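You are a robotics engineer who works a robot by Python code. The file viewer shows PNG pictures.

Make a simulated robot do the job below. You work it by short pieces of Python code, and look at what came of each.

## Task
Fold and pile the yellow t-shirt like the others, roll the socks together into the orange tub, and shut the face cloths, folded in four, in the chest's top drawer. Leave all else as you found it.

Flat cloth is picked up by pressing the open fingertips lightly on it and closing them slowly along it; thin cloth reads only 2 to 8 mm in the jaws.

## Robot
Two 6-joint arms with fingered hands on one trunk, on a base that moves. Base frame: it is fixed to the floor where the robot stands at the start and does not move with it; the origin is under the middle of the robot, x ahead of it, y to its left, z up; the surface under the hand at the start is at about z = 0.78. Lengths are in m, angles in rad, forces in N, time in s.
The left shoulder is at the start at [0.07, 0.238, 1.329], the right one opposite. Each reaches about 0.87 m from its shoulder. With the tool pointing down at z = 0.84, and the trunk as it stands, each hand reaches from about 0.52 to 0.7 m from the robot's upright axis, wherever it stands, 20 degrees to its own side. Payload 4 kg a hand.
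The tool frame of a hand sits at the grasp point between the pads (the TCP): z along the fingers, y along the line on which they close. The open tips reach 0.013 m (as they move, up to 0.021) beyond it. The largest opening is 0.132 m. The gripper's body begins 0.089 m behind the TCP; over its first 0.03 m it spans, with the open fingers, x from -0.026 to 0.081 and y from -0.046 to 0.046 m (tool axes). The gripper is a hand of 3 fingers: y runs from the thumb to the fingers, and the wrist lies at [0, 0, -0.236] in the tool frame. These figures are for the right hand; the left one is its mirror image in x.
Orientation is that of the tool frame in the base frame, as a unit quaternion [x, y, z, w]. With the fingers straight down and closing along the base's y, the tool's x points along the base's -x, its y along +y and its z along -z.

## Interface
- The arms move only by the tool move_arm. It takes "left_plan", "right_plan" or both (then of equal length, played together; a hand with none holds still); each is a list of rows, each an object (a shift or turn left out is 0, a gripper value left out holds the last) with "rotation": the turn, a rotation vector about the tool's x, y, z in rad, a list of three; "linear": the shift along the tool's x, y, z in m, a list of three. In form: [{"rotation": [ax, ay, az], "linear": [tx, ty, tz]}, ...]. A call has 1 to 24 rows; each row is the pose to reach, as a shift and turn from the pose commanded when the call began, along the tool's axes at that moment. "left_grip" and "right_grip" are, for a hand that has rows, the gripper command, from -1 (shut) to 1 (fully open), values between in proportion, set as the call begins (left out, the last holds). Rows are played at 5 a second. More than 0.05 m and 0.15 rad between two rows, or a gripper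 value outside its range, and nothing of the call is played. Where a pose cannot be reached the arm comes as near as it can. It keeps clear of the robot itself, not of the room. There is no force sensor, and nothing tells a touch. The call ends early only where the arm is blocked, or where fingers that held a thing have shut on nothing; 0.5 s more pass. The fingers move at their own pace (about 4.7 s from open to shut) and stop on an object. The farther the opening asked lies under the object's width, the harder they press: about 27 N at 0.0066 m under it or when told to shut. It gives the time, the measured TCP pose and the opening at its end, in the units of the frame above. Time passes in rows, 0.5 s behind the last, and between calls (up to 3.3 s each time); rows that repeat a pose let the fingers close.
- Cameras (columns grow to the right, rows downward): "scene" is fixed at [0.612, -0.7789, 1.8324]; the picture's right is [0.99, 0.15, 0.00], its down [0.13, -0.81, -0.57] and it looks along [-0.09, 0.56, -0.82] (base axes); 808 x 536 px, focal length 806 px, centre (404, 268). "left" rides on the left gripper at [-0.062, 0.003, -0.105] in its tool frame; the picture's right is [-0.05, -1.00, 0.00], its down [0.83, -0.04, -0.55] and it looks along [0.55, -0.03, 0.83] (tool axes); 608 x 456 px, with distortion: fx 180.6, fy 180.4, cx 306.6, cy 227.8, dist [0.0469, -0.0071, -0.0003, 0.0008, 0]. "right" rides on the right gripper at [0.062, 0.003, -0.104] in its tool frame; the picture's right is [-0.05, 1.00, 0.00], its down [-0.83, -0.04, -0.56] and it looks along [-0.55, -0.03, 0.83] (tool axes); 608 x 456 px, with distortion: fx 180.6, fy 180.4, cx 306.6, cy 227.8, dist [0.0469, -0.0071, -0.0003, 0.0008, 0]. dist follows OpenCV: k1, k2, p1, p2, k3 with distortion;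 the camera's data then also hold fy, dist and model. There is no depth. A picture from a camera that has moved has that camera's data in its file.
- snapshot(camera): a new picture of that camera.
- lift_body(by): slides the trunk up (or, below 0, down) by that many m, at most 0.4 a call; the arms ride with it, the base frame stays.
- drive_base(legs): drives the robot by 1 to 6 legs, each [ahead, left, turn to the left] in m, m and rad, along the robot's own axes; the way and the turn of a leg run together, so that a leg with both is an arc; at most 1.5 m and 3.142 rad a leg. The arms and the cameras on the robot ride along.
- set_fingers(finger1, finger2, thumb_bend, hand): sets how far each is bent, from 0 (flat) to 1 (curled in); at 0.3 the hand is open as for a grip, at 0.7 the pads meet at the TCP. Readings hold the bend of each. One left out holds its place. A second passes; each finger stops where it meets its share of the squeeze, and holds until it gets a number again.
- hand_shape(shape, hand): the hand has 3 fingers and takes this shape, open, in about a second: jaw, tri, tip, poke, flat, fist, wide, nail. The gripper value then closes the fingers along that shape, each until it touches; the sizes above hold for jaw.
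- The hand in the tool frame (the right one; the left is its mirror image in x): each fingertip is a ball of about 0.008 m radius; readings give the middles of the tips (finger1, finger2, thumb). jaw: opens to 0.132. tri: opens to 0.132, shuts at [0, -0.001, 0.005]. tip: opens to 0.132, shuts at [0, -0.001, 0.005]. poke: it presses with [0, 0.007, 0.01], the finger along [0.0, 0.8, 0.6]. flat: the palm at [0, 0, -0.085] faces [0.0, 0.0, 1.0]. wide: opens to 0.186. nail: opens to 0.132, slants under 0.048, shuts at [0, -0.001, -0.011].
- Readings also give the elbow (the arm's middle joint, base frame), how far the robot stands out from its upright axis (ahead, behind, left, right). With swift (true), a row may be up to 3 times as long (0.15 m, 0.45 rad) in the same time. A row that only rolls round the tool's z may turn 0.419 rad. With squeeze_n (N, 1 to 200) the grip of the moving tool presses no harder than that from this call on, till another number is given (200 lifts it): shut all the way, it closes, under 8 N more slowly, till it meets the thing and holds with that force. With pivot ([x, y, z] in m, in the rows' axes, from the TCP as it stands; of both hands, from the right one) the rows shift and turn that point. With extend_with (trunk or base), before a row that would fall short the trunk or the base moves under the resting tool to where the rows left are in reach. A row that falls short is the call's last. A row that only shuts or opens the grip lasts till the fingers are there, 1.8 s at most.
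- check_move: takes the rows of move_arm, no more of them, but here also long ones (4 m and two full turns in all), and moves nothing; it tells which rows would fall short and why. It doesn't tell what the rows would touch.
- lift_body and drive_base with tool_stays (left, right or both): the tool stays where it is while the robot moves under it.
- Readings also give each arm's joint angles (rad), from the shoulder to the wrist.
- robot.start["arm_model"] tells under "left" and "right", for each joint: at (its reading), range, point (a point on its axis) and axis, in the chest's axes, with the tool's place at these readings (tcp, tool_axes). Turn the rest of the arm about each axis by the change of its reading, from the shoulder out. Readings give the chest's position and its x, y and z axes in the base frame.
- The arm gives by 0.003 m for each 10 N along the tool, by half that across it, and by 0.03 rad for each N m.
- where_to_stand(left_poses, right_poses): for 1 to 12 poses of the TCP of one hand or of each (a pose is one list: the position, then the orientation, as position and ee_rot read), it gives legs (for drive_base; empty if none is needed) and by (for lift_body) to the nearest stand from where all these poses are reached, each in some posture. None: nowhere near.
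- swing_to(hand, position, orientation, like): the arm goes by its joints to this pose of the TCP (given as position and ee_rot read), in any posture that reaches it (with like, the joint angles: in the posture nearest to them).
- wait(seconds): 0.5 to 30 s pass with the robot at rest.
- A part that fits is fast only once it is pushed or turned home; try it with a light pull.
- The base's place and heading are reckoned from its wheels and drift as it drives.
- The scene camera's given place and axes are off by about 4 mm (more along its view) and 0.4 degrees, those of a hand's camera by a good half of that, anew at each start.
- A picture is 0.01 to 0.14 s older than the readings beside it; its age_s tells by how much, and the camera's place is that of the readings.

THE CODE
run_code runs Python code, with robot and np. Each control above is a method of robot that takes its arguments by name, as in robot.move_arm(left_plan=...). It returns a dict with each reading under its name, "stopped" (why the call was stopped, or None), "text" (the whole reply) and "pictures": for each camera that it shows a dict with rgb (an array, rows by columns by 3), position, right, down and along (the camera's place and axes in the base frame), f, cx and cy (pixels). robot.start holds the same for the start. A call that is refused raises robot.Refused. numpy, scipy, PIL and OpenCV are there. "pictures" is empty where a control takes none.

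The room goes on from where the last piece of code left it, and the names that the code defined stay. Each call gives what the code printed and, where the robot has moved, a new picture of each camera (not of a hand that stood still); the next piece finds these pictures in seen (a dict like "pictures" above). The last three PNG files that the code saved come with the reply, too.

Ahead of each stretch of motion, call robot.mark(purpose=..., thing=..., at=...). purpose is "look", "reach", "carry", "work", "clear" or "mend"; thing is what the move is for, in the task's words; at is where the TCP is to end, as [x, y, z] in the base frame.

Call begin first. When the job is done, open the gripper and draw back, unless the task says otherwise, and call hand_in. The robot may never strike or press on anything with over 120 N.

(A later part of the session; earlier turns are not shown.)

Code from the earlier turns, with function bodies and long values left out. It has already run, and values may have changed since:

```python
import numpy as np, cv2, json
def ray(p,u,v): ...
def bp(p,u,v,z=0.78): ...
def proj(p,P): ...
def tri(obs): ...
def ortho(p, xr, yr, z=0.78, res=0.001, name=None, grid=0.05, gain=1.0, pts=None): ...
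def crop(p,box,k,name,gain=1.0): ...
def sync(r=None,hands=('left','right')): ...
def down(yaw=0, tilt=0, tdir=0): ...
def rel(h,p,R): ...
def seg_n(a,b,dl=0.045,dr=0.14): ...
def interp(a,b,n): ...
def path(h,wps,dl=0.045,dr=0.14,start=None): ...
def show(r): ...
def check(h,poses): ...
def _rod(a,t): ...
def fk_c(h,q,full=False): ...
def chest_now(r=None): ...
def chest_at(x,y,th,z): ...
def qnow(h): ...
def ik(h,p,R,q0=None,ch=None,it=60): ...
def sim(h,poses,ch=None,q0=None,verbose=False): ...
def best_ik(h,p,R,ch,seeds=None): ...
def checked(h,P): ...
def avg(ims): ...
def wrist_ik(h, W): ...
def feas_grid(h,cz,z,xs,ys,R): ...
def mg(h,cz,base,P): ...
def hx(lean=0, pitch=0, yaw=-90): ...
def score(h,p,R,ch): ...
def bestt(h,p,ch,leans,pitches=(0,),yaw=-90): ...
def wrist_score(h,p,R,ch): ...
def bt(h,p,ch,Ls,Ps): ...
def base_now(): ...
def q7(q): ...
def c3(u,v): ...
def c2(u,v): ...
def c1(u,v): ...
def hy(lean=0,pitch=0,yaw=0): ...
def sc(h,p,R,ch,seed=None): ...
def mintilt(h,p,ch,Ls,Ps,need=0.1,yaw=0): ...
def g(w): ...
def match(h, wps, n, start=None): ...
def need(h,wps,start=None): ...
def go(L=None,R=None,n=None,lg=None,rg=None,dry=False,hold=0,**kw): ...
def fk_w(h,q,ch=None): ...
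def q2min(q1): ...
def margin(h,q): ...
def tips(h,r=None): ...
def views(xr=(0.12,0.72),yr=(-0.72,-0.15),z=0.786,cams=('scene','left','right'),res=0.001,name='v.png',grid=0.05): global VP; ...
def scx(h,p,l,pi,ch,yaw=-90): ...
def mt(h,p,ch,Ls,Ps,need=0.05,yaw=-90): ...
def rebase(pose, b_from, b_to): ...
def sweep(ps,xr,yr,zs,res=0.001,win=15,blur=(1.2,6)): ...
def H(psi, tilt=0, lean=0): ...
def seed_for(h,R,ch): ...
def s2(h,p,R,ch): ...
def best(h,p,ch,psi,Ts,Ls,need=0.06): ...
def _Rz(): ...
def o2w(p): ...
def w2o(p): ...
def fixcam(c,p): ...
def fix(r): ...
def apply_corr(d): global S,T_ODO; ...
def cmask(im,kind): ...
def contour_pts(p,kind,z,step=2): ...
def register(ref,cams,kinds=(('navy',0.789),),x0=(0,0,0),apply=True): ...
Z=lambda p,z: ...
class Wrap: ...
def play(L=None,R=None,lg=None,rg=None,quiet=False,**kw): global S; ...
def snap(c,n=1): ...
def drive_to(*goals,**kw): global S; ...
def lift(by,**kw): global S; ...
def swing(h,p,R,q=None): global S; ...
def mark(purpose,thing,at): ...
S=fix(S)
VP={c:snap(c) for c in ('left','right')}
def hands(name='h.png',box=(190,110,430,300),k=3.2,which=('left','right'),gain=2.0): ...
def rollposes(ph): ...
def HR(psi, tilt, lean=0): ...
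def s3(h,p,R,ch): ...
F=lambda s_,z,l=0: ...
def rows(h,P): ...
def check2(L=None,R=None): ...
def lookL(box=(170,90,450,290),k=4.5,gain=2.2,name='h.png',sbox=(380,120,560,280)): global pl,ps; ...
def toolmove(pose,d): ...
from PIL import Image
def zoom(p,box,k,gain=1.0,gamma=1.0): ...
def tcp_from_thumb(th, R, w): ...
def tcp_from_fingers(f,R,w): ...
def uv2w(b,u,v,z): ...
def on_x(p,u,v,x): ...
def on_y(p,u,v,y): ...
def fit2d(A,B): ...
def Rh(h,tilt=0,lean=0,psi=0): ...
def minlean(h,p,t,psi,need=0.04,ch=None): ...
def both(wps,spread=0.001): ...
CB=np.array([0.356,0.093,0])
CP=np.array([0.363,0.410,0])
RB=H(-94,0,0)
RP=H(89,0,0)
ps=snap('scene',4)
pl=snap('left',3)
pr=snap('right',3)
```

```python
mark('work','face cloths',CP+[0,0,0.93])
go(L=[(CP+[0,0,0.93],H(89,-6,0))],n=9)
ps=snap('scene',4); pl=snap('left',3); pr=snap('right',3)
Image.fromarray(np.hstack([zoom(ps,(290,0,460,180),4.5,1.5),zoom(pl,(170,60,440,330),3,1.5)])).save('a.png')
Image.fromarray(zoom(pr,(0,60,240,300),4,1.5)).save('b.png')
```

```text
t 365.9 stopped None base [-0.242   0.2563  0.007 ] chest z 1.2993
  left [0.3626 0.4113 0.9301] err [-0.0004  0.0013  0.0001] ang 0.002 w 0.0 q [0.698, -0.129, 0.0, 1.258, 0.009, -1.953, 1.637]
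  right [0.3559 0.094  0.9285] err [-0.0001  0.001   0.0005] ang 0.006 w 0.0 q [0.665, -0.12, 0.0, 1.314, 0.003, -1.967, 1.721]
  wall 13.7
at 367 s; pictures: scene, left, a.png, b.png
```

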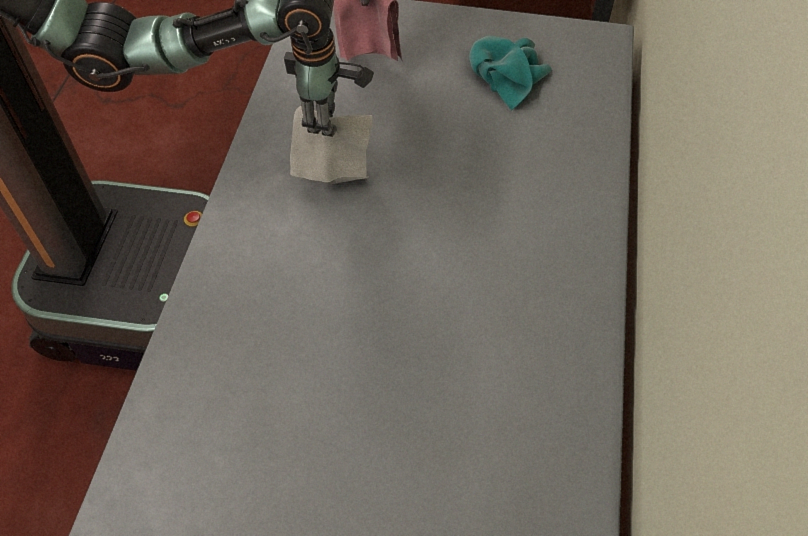

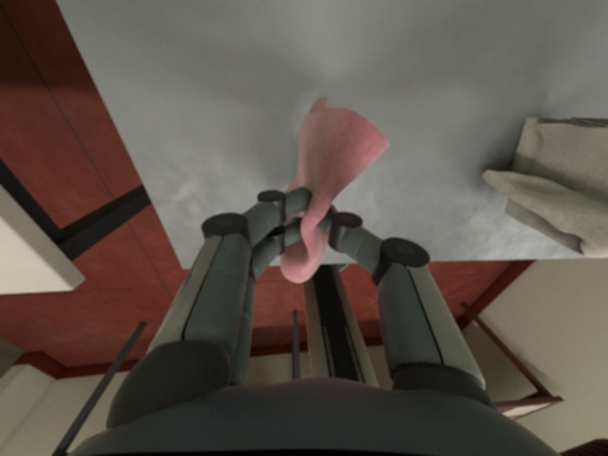

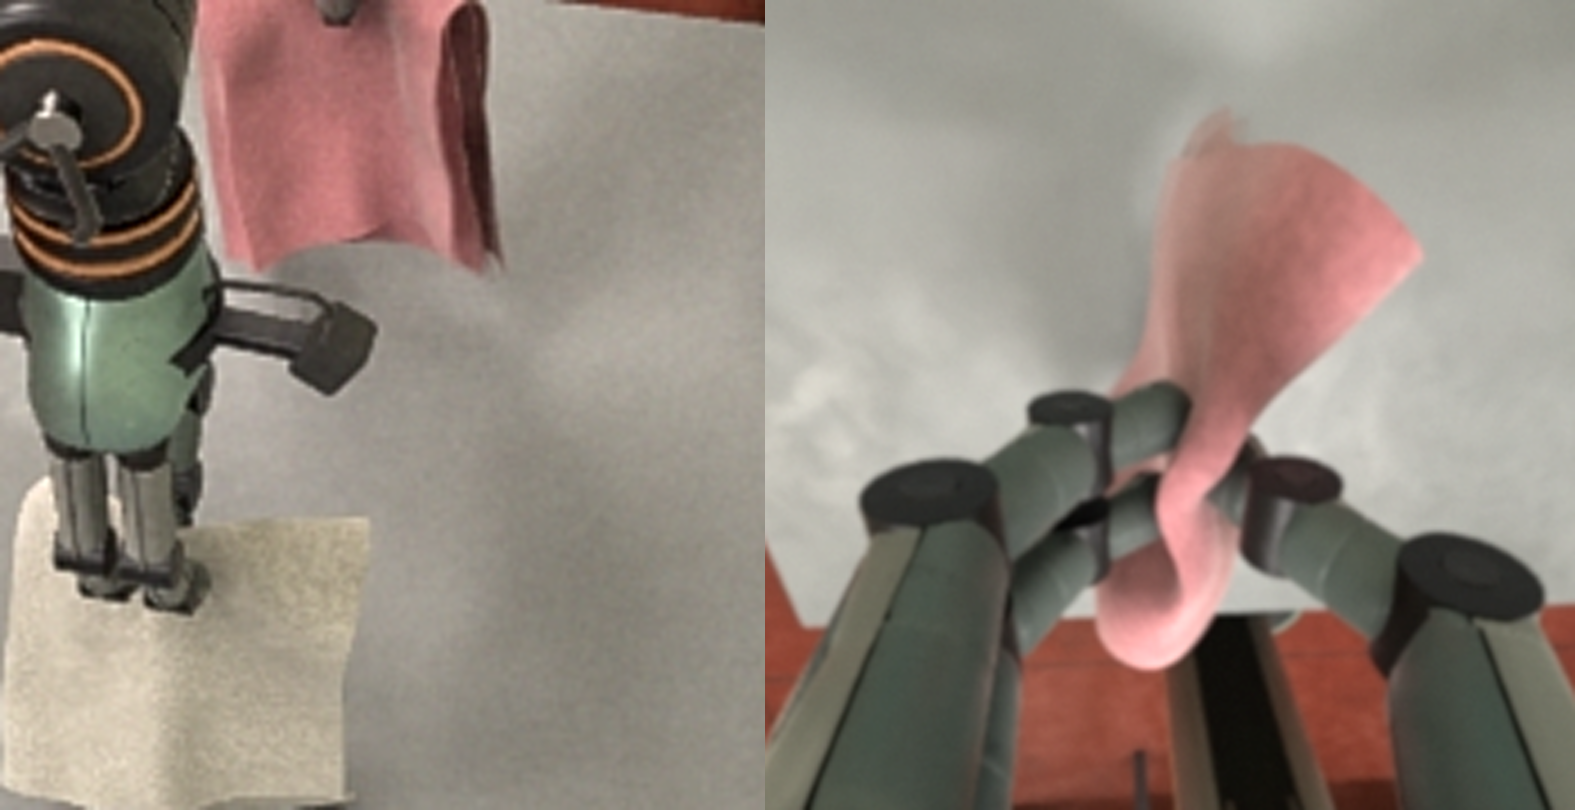

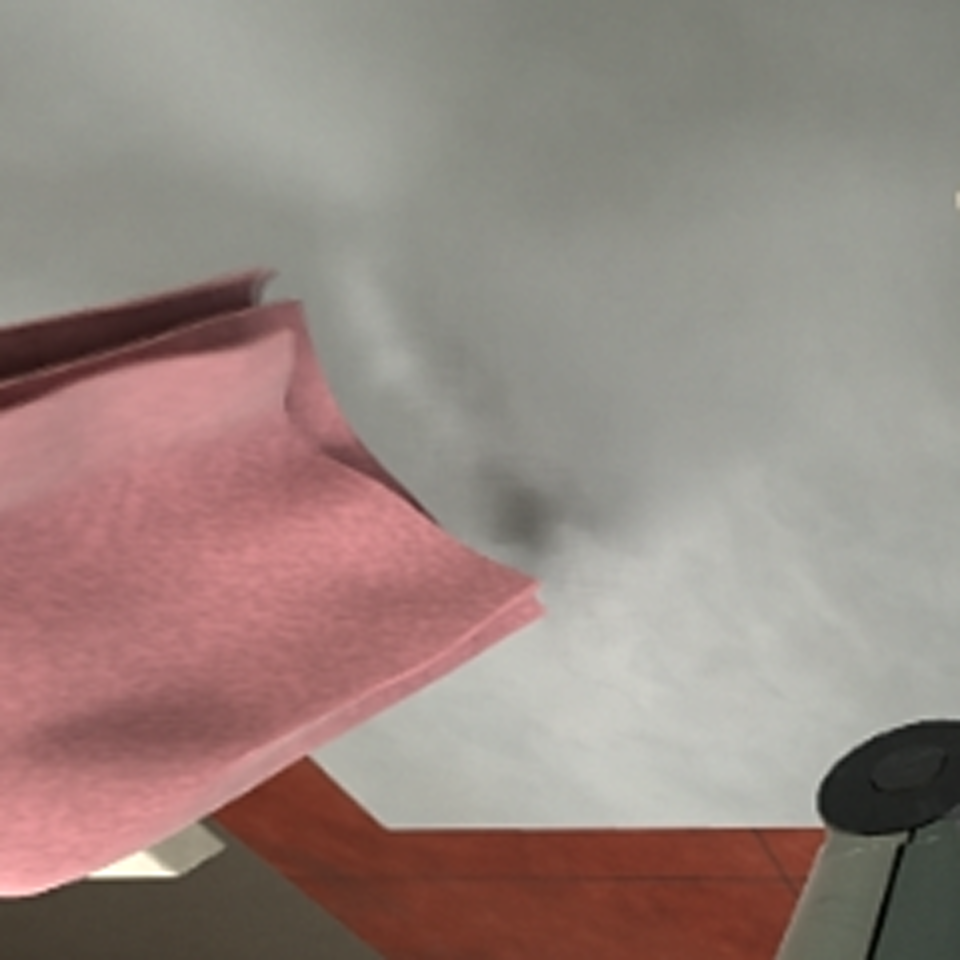

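```python
print(S['left_elbow'],S['right_elbow'],S['stands out'])
am=robot.start['arm_model']['left']
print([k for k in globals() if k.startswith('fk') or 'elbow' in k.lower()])
print(am.keys() if isinstance(am,dict) else type(am))
print(am)
print(S['chest position'],S['chest axes'])
print(chest_now())
```

```text
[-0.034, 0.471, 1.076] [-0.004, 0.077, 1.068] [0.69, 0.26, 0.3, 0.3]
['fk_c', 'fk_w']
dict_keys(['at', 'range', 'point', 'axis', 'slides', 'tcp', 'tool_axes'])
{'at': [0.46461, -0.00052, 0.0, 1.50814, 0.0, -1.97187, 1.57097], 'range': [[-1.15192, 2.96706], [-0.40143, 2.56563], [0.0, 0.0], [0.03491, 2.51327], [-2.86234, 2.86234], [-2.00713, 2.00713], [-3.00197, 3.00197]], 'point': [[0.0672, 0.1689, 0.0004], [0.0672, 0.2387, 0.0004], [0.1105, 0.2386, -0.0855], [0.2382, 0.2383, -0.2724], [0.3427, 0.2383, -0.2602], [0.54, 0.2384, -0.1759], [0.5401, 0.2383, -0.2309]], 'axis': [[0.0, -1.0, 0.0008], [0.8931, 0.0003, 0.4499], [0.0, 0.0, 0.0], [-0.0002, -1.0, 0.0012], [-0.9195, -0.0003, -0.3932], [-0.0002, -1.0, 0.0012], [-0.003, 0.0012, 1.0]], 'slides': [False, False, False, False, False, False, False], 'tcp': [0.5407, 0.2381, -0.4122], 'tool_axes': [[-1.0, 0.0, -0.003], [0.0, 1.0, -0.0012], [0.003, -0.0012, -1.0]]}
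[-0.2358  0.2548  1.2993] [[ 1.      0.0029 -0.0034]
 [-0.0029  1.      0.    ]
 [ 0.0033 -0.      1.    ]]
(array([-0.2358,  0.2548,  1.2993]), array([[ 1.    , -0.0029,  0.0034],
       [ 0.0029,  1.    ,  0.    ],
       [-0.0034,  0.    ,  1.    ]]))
at 367 s; pictures: none, as the robot has not moved
```

```python
from scipy.spatial.transform import Rotation as Rot
def joints_w(h,q6,ch):
    m=robot_start_model[h]; q7=[q6[0],q6[1],0]+list(q6[2:])
    Rm=np.eye(3); t=np.zeros(3); pts=[]
    for i in range(7):
        p=Rm@np.array(m['point'][i])+t; a=Rm@np.array(m['axis'][i]); pts.append(p)
        if np.linalg.norm(a)>0.5:
            Ri=Rot.from_rotvec(a/np.linalg.norm(a)*(q7[i]-m['at'][i])).as_matrix()
            Rm=Ri@Rm; t=Ri@(t-p)+p
    pts.append(Rm@np.array(m['tcp'])+t)
    return np.array([ch[0]+ch[1]@p for p in pts])
robot_start_model=robot.start['arm_model']
q=np.array(S['left_joint angles']); print(np.round(joints_w('left',np.delete(q,2),chest_now())[[3,4,5,7]],3))
for cz in (1.11,1.14,1.16):
  for x0 in (-0.40,-0.38):
    ch=chest_at(x0,0,0,cz)
    out=[]
    for v,z,t in ((0.12,0.76,10),(0.0,0.70,32),(0.0,0.70,38),(0.05,0.645,26),(0.113,0.596,20),(0.14,0.60,10),(0.12,0.70,8)):
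        p=np.array([0.185,v,z]); R=H(90,-t,0)
        s=s3('left',p,R,ch); qq=ik('left',p,R,q0=np.array([0.6,-0.1,1.0,0,-1.6,1.6]),ch=ch)[0]
        J=joints_w('left',qq,ch); f=(0.02-J[4][0])/(J[5][0]-J[4][0]); zz=J[4][2]+f*(J[5][2]-J[4][2])
        out.append((s,round(float(zz),3)))
    print(cz,x0,out)
```

```text
[[0.058 0.453 1.075]
 [0.162 0.446 1.085]
 [0.361 0.438 1.166]
 [0.36  0.412 0.931]]
1.11 -0.4 [(-0.03, 0.912), (0.01, 0.869), (0.05, 0.86), (0.07, 0.845), (0.16, 0.824), (0.13, 0.831), (0.06, 0.883)]
1.11 -0.38 [(-0.2, 0.904), (-0.03, 0.862), (0.01, 0.853), (0.03, 0.837), (0.12, 0.816), (0.09, 0.824), (0.02, 0.876)]
1.14 -0.4 [(0.07, 0.927), (0.02, 0.884), (0.06, 0.875), (0.08, 0.861), (0.17, 0.843), (0.14, 0.849), (0.06, 0.898)]
1.14 -0.38 [(0.03, 0.919), (-0.02, 0.877), (0.02, 0.868), (0.04, 0.853), (0.13, 0.833), (0.11, 0.84), (0.02, 0.891)]
1.16 -0.4 [(0.07, 0.937), (0.03, 0.895), (0.07, 0.886), (0.09, 0.873), (0.18, 0.859), (0.15, 0.863), (0.06, 0.908)]
1.16 -0.38 [(0.04, 0.929), (-0.02, 0.887), (0.03, 0.878), (0.05, 0.864), (0.15, 0.846), (0.11, 0.852), (0.03, 0.901)]
at 367 s; pictures: none, as the robot has not moved
```

```python
mark('carry','face cloths',[0.185,-1.21,0.596])
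drive_to((-0.41,-0.35,0),(-0.41,-1.09,0))
pl=snap('left',3); pr=snap('right',3)
Image.fromarray(np.hstack([zoom(pl,(0,0,608,456),1.5,1.6),zoom(pr,(0,0,608,456),1.5,1.6)])).save('a.png')
views((-0.05,0.42),(-1.45,-0.75),z=0.773,cams=('left','right'),res=0.0008,grid=0.05)
```

```text
legs [[-0.17  -0.606 -0.007]
 [ 0.    -0.74   0.   ]]
t 375.1 stopped None base [-0.4048 -1.1172 -0.003 ] chest z 1.2993
  left [ 0.1941 -0.9655  0.9298] err [0. 0. 0.] ang 0.000 w 0.0 q [0.7, -0.129, 0.0, 1.257, 0.009, -1.951, 1.637]
  right [ 0.1854 -1.2826  0.9286] err [0. 0. 0.] ang 0.000 w 0.0 q [0.665, -0.12, 0.0, 1.314, 0.003, -1.967, 1.721]
at 377 s; pictures: scene, right, left, a.png, v.png
```

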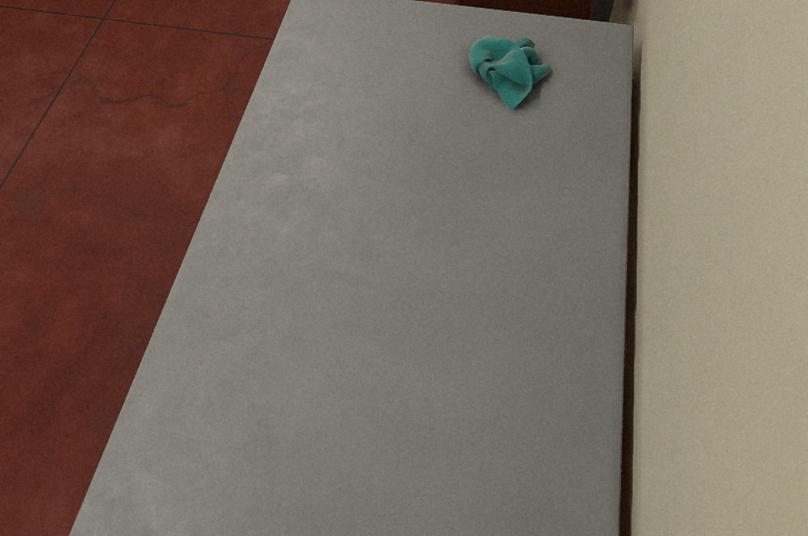

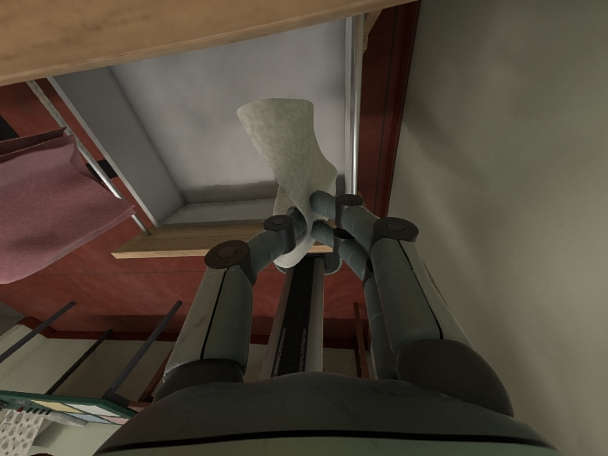

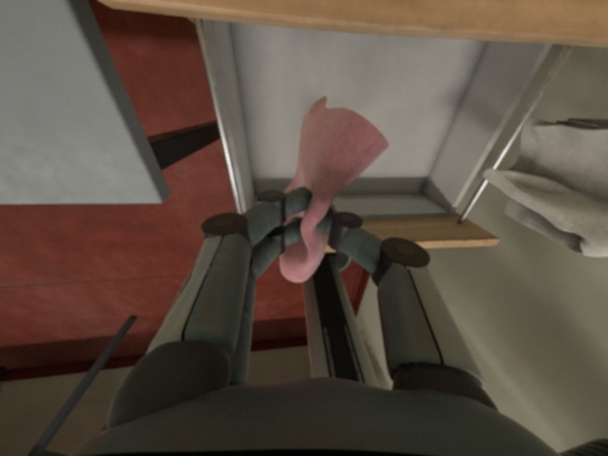

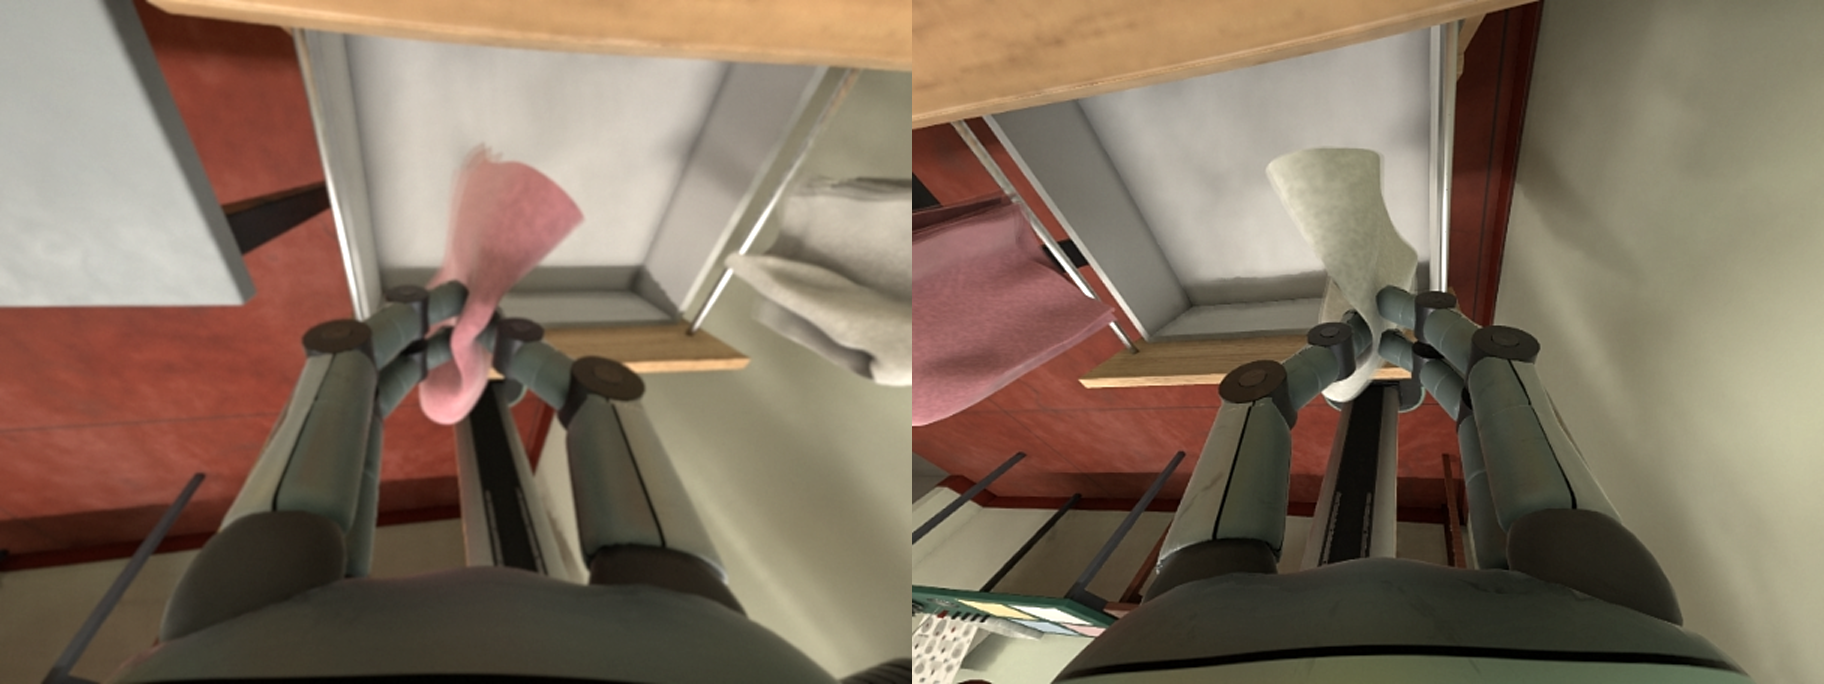

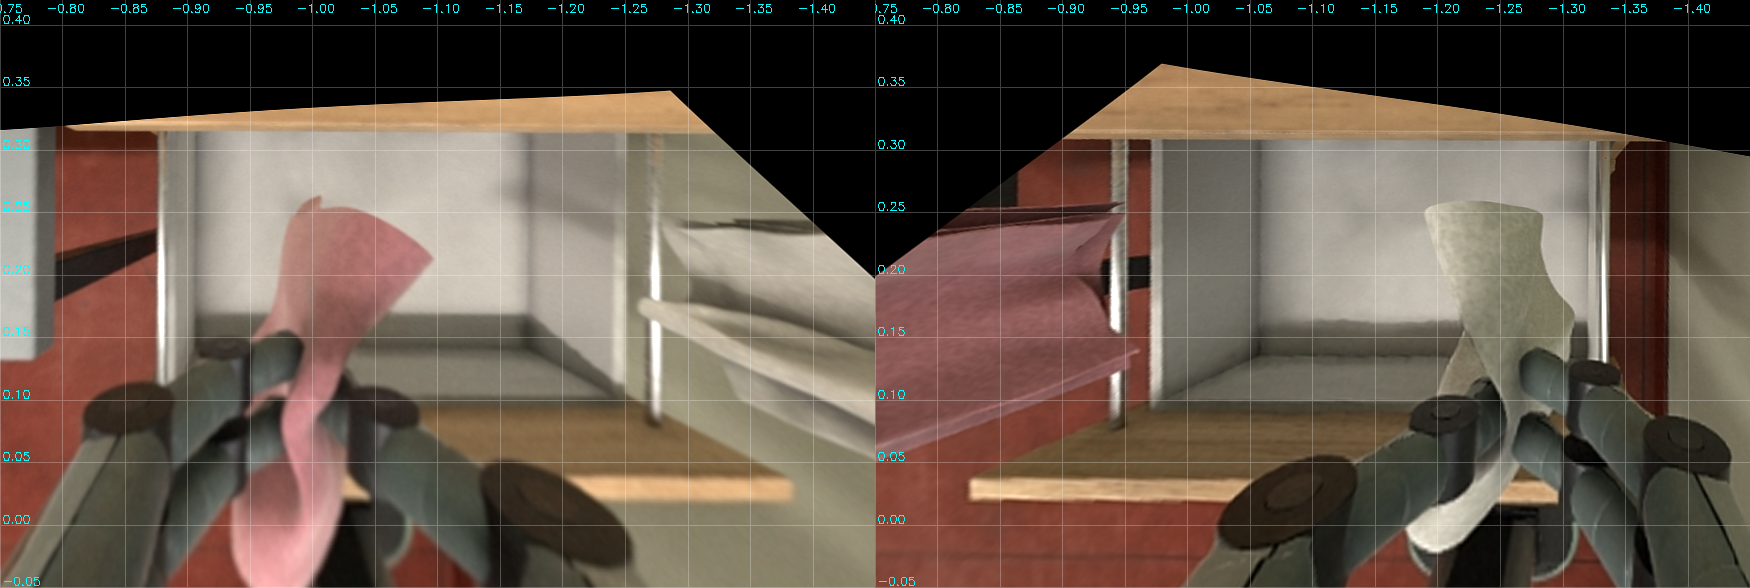

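```python
pl=VP['left']; pr=VP['right']
print(pl['position'],pr['position'])
def back(cam,y_o,z):   # ortho(z=.773) coordinate -> y on plane z
    c=np.array(cam['position']); return c[1]+(y_o-c[1])*(c[2]-z)/(c[2]-0.773)
for z in (0.56,0.57,0.58): print(z,'left edge',round(back(pl,-0.906,z),3),round(back(pr,-1.057,z),3),'right edge',round(back(pl,-1.172,z),3),round(back(pr,-1.318,z),3))
for z in (0.70,0.72,0.74): print(z,'rails',round(back(pl,-0.880,z),3),round(back(pr,-0.944,z),3),round(back(pl,-1.274,z),3),round(back(pr,-1.333,z),3))
print('front floor corner',tri([(pl,640/1.5,290/1.5),(pr,350,203)]),bp(pr,(1192-912)/1.5,306/1.5,0.57),bp(pl,636/1.5,291/1.5,0.57))
```

```text
[ 0.2571 -0.9533  1.0329] [ 0.2465 -1.3025  1.0317]
0.56 left edge -0.867 -0.855 right edge -1.351 -1.331
0.57 left edge -0.869 -0.864 right edge -1.343 -1.33
0.58 left edge -0.871 -0.874 right edge -1.334 -1.33
0.7 rails -0.859 -0.843 -1.364 -1.342
0.72 rails -0.865 -0.871 -1.339 -1.339
0.74 rails -0.871 -0.898 -1.315 -1.337
front floor corner (array([ 0.0467, -1.3429,  0.6007]), [0.015363649699002295, 0.015363649699002278]) [ 0.0485 -0.8635  0.57  ] [ 0.0478 -1.3557  0.57  ]
at 377 s; pictures: none, as the robot has not moved
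```

```python
XD=0.187; YC=-1.1035
def laypath(h,y_touch,zf,x=XD):
    s=1 if h=='left' else -1
    W=[(-0.012,0.135,40),(0.0,0.116,38),(0.035,0.098,32),(0.075,0.060,26),(0.110,0.026,20),(0.119,0.021,20)]
    return [(np.array([x,y_touch+s*d,zf+dz]),H(90*s,-t,0)) for d,dz,t in W]
ch=chest_at(*base_now(),1.16)
Wr=laypath('right',YC-0.002,0.576); Wl=laypath('left',YC-0.003,0.576)
print([s3('right',p,R,ch) for p,R in Wr],[s3('left',p,R,ch) for p,R in Wl])
lift(-0.14)
go(R=[(np.array([XD,-1.19,0.755]),H(-91,-22,0))]+Wr,n=20,dry=True)
```

```text
[0.05, 0.07, 0.09, 0.13, 0.17, 0.17] [0.09, 0.1, 0.13, 0.17, 0.2, 0.19]
t 380.1 stopped None base [-0.4048 -1.1174 -0.003 ] chest z 1.1601
  left [ 0.1938 -0.9671  0.7908] err [0. 0. 0.] ang 0.000 w 0.0 q [0.7, -0.129, 0.0, 1.253, 0.009, -1.951, 1.637]
  right [ 0.1854 -1.2834  0.7891] err [0. 0. 0.] ang 0.000 w 0.0 q [0.665, -0.122, 0.0, 1.311, 0.003, -1.965, 1.723]
rows 20 ok True  {'err': 0.0, 'margin': 0.06, 'jump': np.float64(0.07), 'q': array([ 0.74, -0.09,  0.52,  0.3 , -1.25,  1.53])}
at 380 s; pictures: scene, right, left
```

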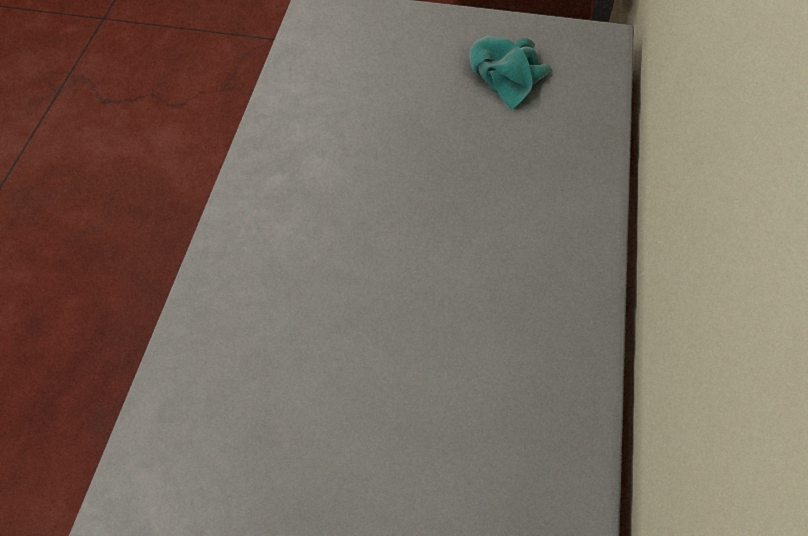

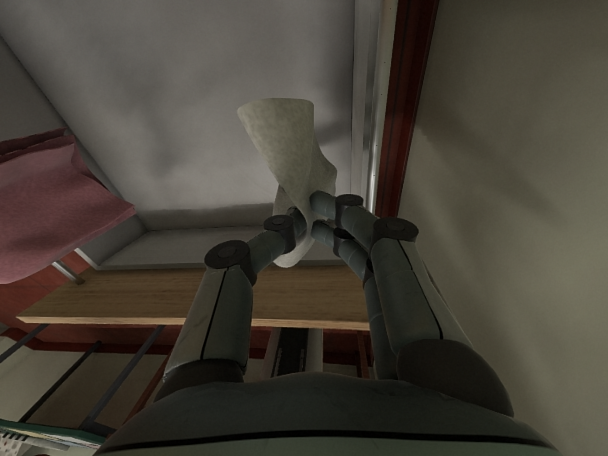

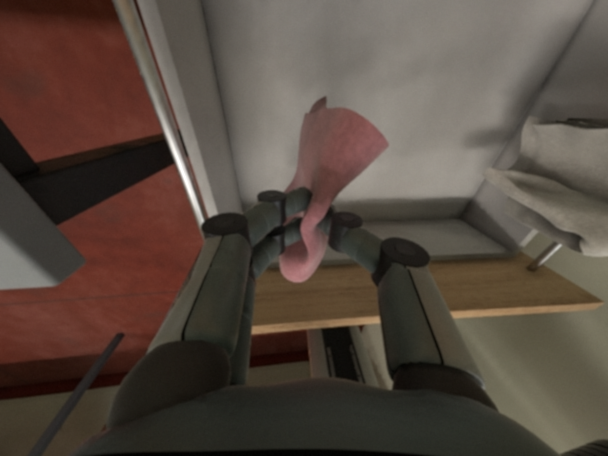

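```python
views((0.0,0.34),(-1.40,-0.82),z=0.576,cams=('left','right'),res=0.0007,grid=0.05,name='b.png')
mark('carry','face cloths',Wr[-1][0])
go(R=[(np.array([XD,-1.19,0.755]),H(-91,-22,0)),Wr[0]],n=9)
pl=snap('left',2); pr=snap('right',2)
Image.fromarray(np.hstack([zoom(pl,(0,0,608,456),1.5,1.8),zoom(pr,(0,0,608,456),1.5,1.8)])).save('a.png')
```

```text
t 383.3 stopped None base [-0.4048 -1.1174 -0.003 ] chest z 1.1601
  left [ 0.194  -0.9667  0.7897] err [ 0.0002  0.0004 -0.0011] ang 0.002 w 0.0 q [0.7, -0.129, 0.0, 1.253, 0.009, -1.948, 1.637]
  right [ 0.1873 -1.093   0.71  ] err [ 0.0003  0.0005 -0.001 ] ang 0.003 w 0.0 q [0.644, -0.213, 0.0, 0.899, 0.525, -1.47, 1.66]
  wall 16.6
at 384 s; pictures: scene, right, b.png, a.png
```

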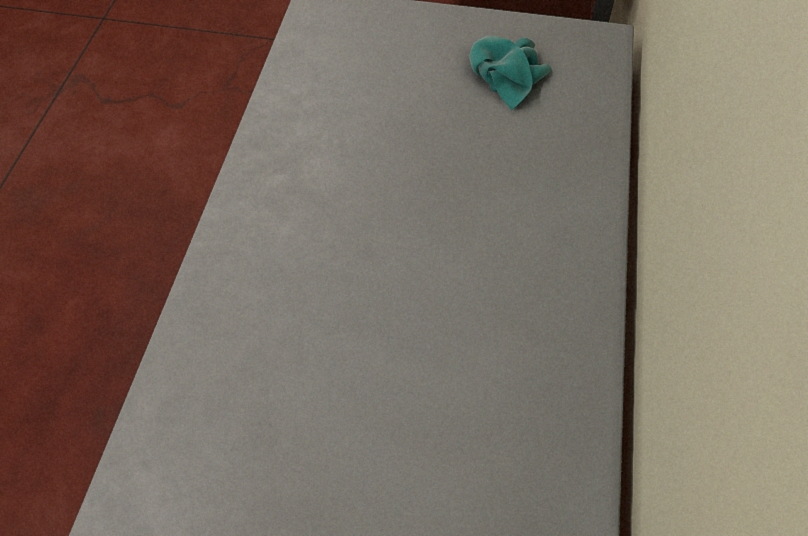

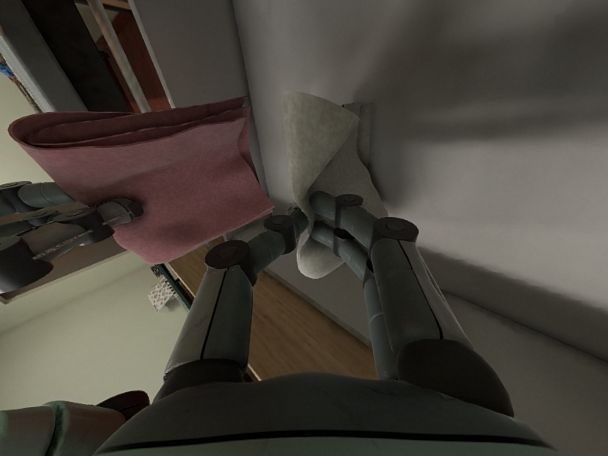

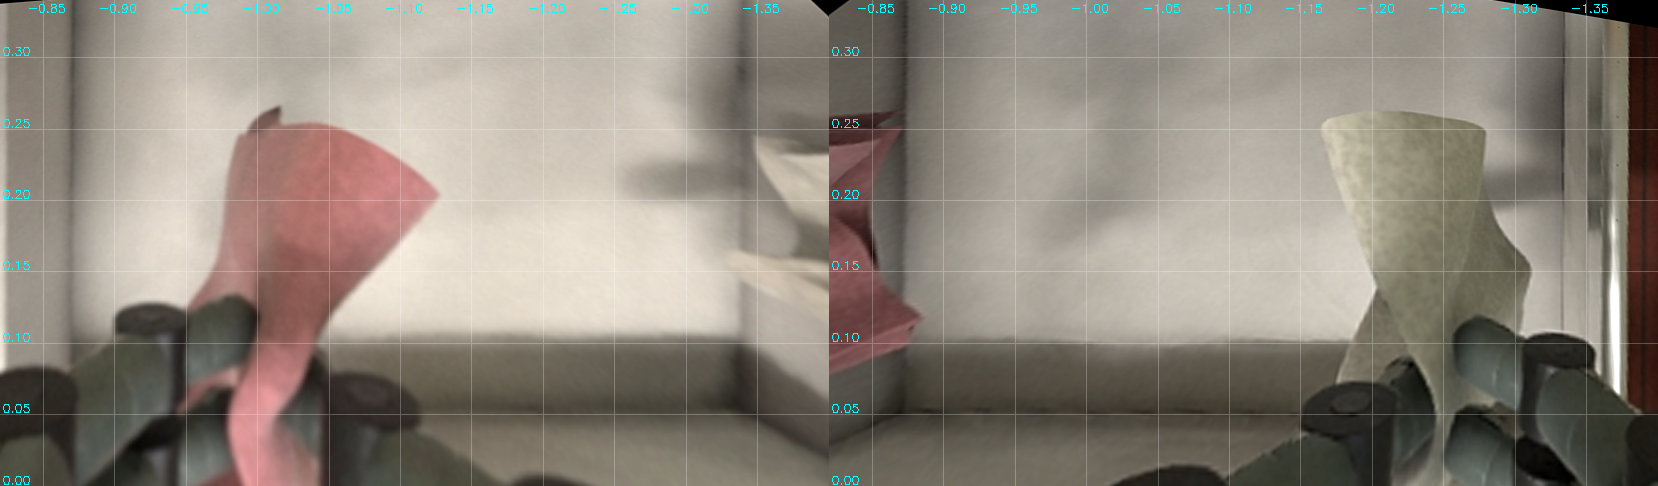

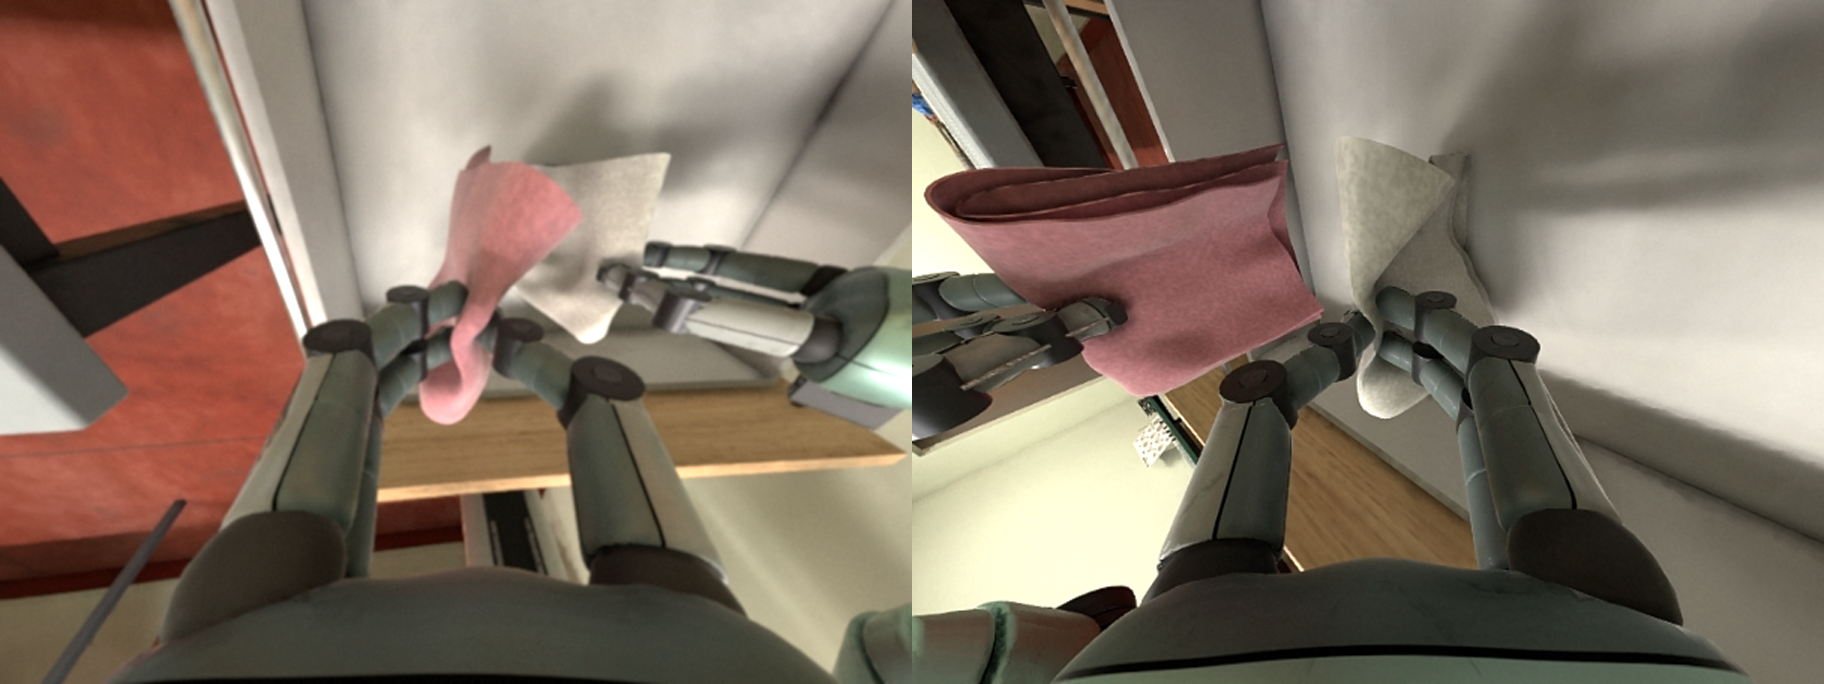

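```python
go(R=Wr[1:],n=12)
print(tips('right'))
views((0.04,0.32),(-1.36,-1.0),z=0.579,cams=('left','right'),res=0.0005,grid=0.02)
```

```text
t 388.7 stopped None base [-0.4048 -1.1174 -0.003 ] chest z 1.1601
  left [ 0.194  -0.9668  0.7898] err [ 0.0002  0.0003 -0.001 ] ang 0.000 w 0.0 q [0.7, -0.129, 0.0, 1.253, 0.009, -1.948, 1.637]
  right [ 0.1867 -1.2244  0.5962] err [-0.0003  0.0001 -0.0008] ang 0.003 w 0.0 q [0.716, -0.089, 0.0, 0.564, 0.293, -1.272, 1.539]
  wall 24.8
[[ 0.1991 -1.2303  0.5876]
 [ 0.1748 -1.2299  0.5876]
 [ 0.1871 -1.2157  0.5945]]
at 389 s; pictures: scene, right, v.png
```

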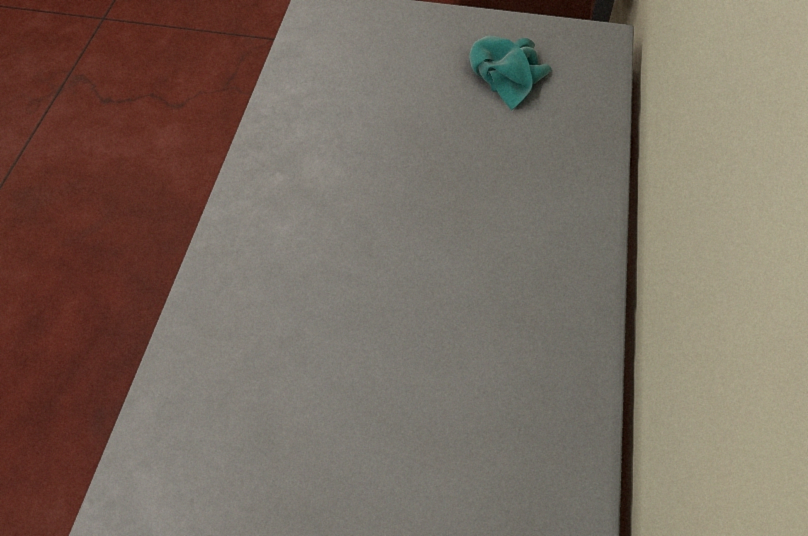

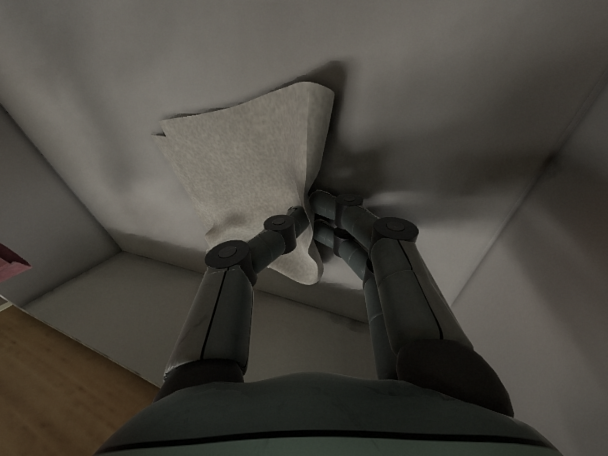

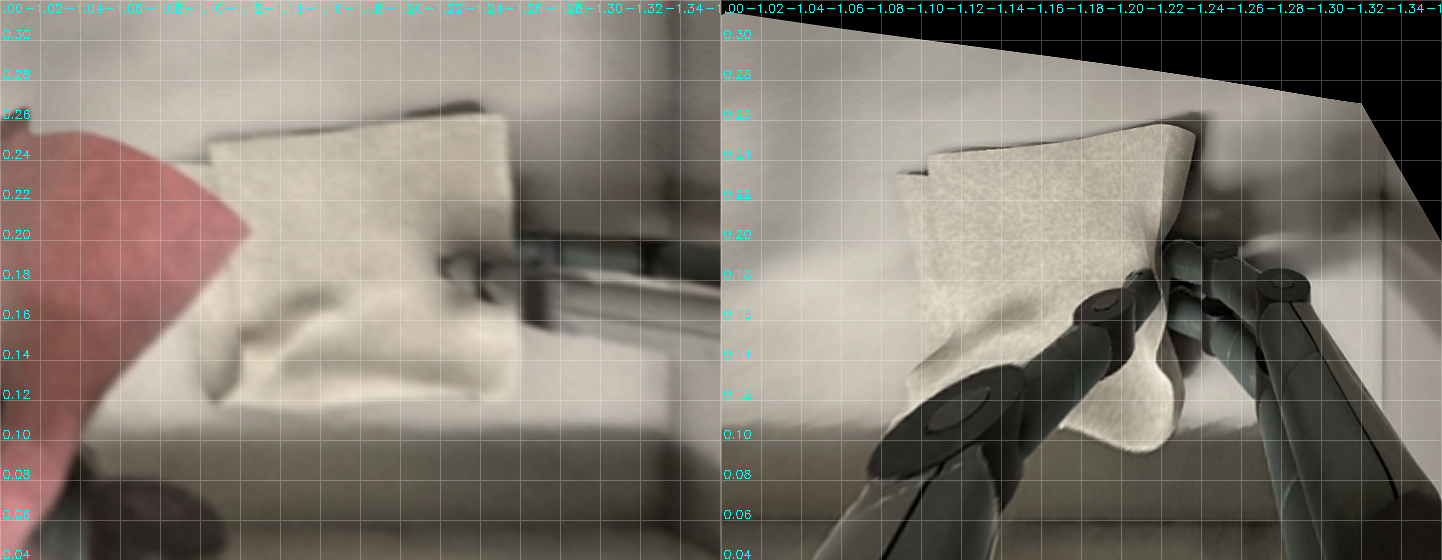

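```python
mark('clear','face cloths',[XD,-1.245,0.78])
go(R=[(np.array([XD,-1.249,0.601]),H(-90,-9,0))],n=6,rg=g(0.036))
Wl=laypath('left',-1.093,0.577)
mark('carry','face cloths',Wl[-1][0])
go(R=[(np.array([XD,-1.249,0.64]),H(-90,-7,0)),(np.array([XD,-1.25,0.775]),H(-90,-10,0))],
   L=[(np.array([0.19,-1.02,0.77]),H(90,-20,0)),Wl[0]],n=9,rg=g(0.05))
views((0.04,0.32),(-1.36,-1.0),z=0.579,cams=('left','right'),res=0.0005,grid=0.02)
```

```text
t 390.3 stopped None base [-0.4048 -1.1174 -0.003 ] chest z 1.1601
  left [ 0.1939 -0.9668  0.7899] err [ 0.0001  0.0003 -0.0009] ang 0.000 w 0.0 q [0.7, -0.129, 0.0, 1.253, 0.009, -1.95, 1.637]
  right [ 0.1859 -1.2496  0.6004] err [-0.0011 -0.0006 -0.0006] ang 0.005 w 0.0363 q [0.682, -0.124, 0.0, 0.668, 0.059, -1.342, 1.632]
  wall 8.5
t 393.2 stopped None base [-0.4048 -1.1174 -0.003 ] chest z 1.1601
  left [ 0.1872 -1.1045  0.7111] err [ 0.0002  0.0005 -0.0009] ang 0.004 w 0.0 q [0.62, -0.131, 0.0, 0.963, 0.59, -1.532, 1.641]
  right [ 0.187  -1.25    0.7747] err [ 0.      0.     -0.0003] ang 0.006 w 0.05 q [0.665, -0.154, 0.0, 1.251, 0.058, -1.908, 1.682]
  wall 14.9
at 394 s; pictures: scene, right, left, v.png
```

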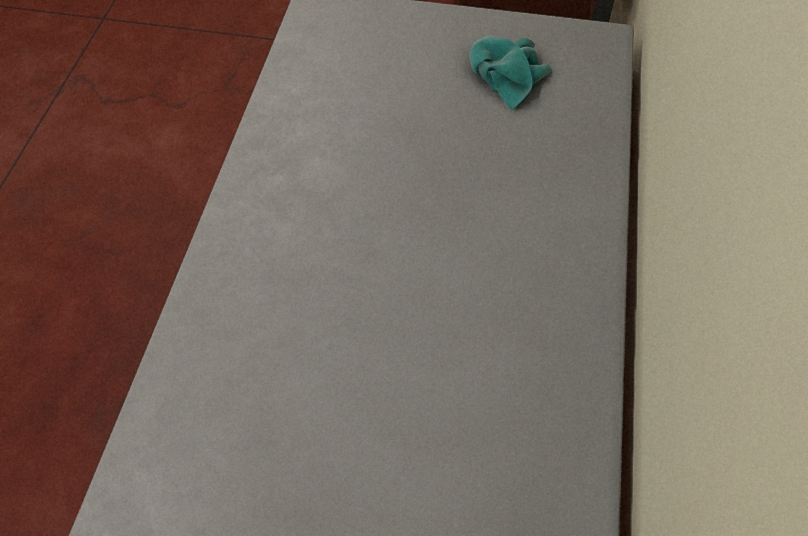

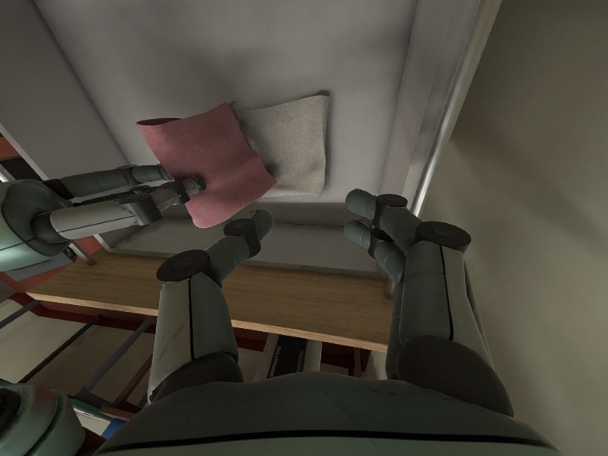

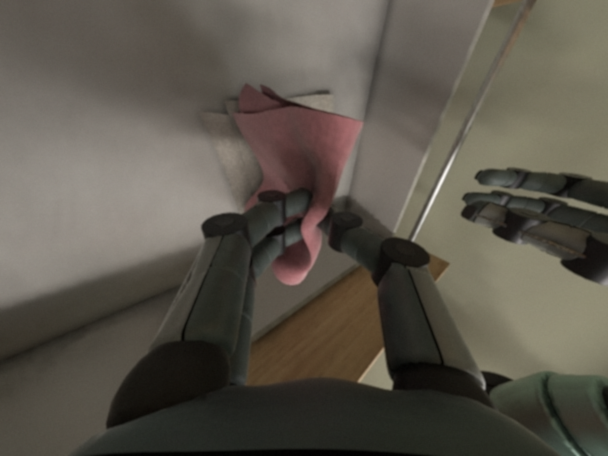

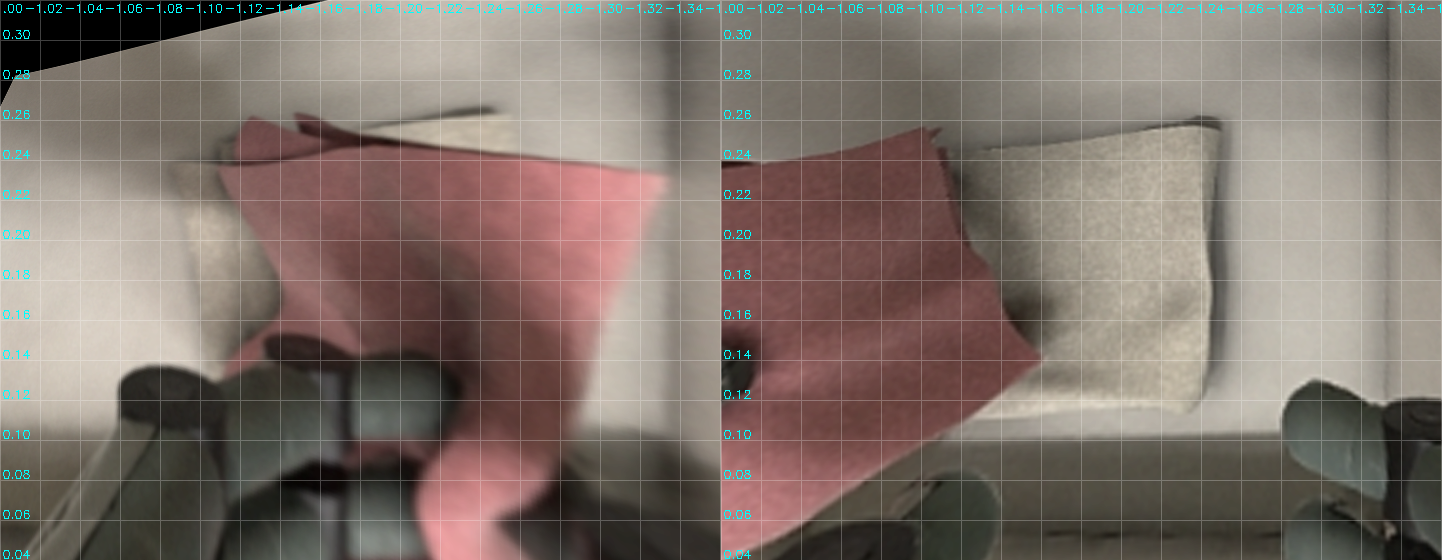

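```python
W=[(-1.078,0.705,37),(-1.050,0.680,31),(-1.017,0.640,26),(-0.984,0.604,20),(-0.974,0.598,19)]
go(L=[(np.array([XD,y,z]),H(90,-t,0)) for y,z,t in W],n=12)
print(tips('left'))
views((0.04,0.32),(-1.28,-0.86),z=0.579,cams=('left','right'),res=0.0005,grid=0.02)
```

```text
t 398.0 stopped None base [-0.4048 -1.1174 -0.003 ] chest z 1.1601
  left [ 0.1876 -0.9738  0.5972] err [ 0.0006  0.0002 -0.0008] ang 0.005 w 0.0 q [0.686, -0.021, 0.0, 0.628, 0.332, -1.318, 1.499]
  right [ 0.1868 -1.25    0.7744] err [-0.0002  0.     -0.0006] ang 0.006 w 0.05 q [0.665, -0.152, 0.0, 1.251, 0.058, -1.908, 1.682]
  wall 22.8
[[ 0.1999 -0.9691  0.5894]
 [ 0.1758 -0.9678  0.5884]
 [ 0.1885 -0.9843  0.5948]]
at 398 s; pictures: scene, left, v.png
```

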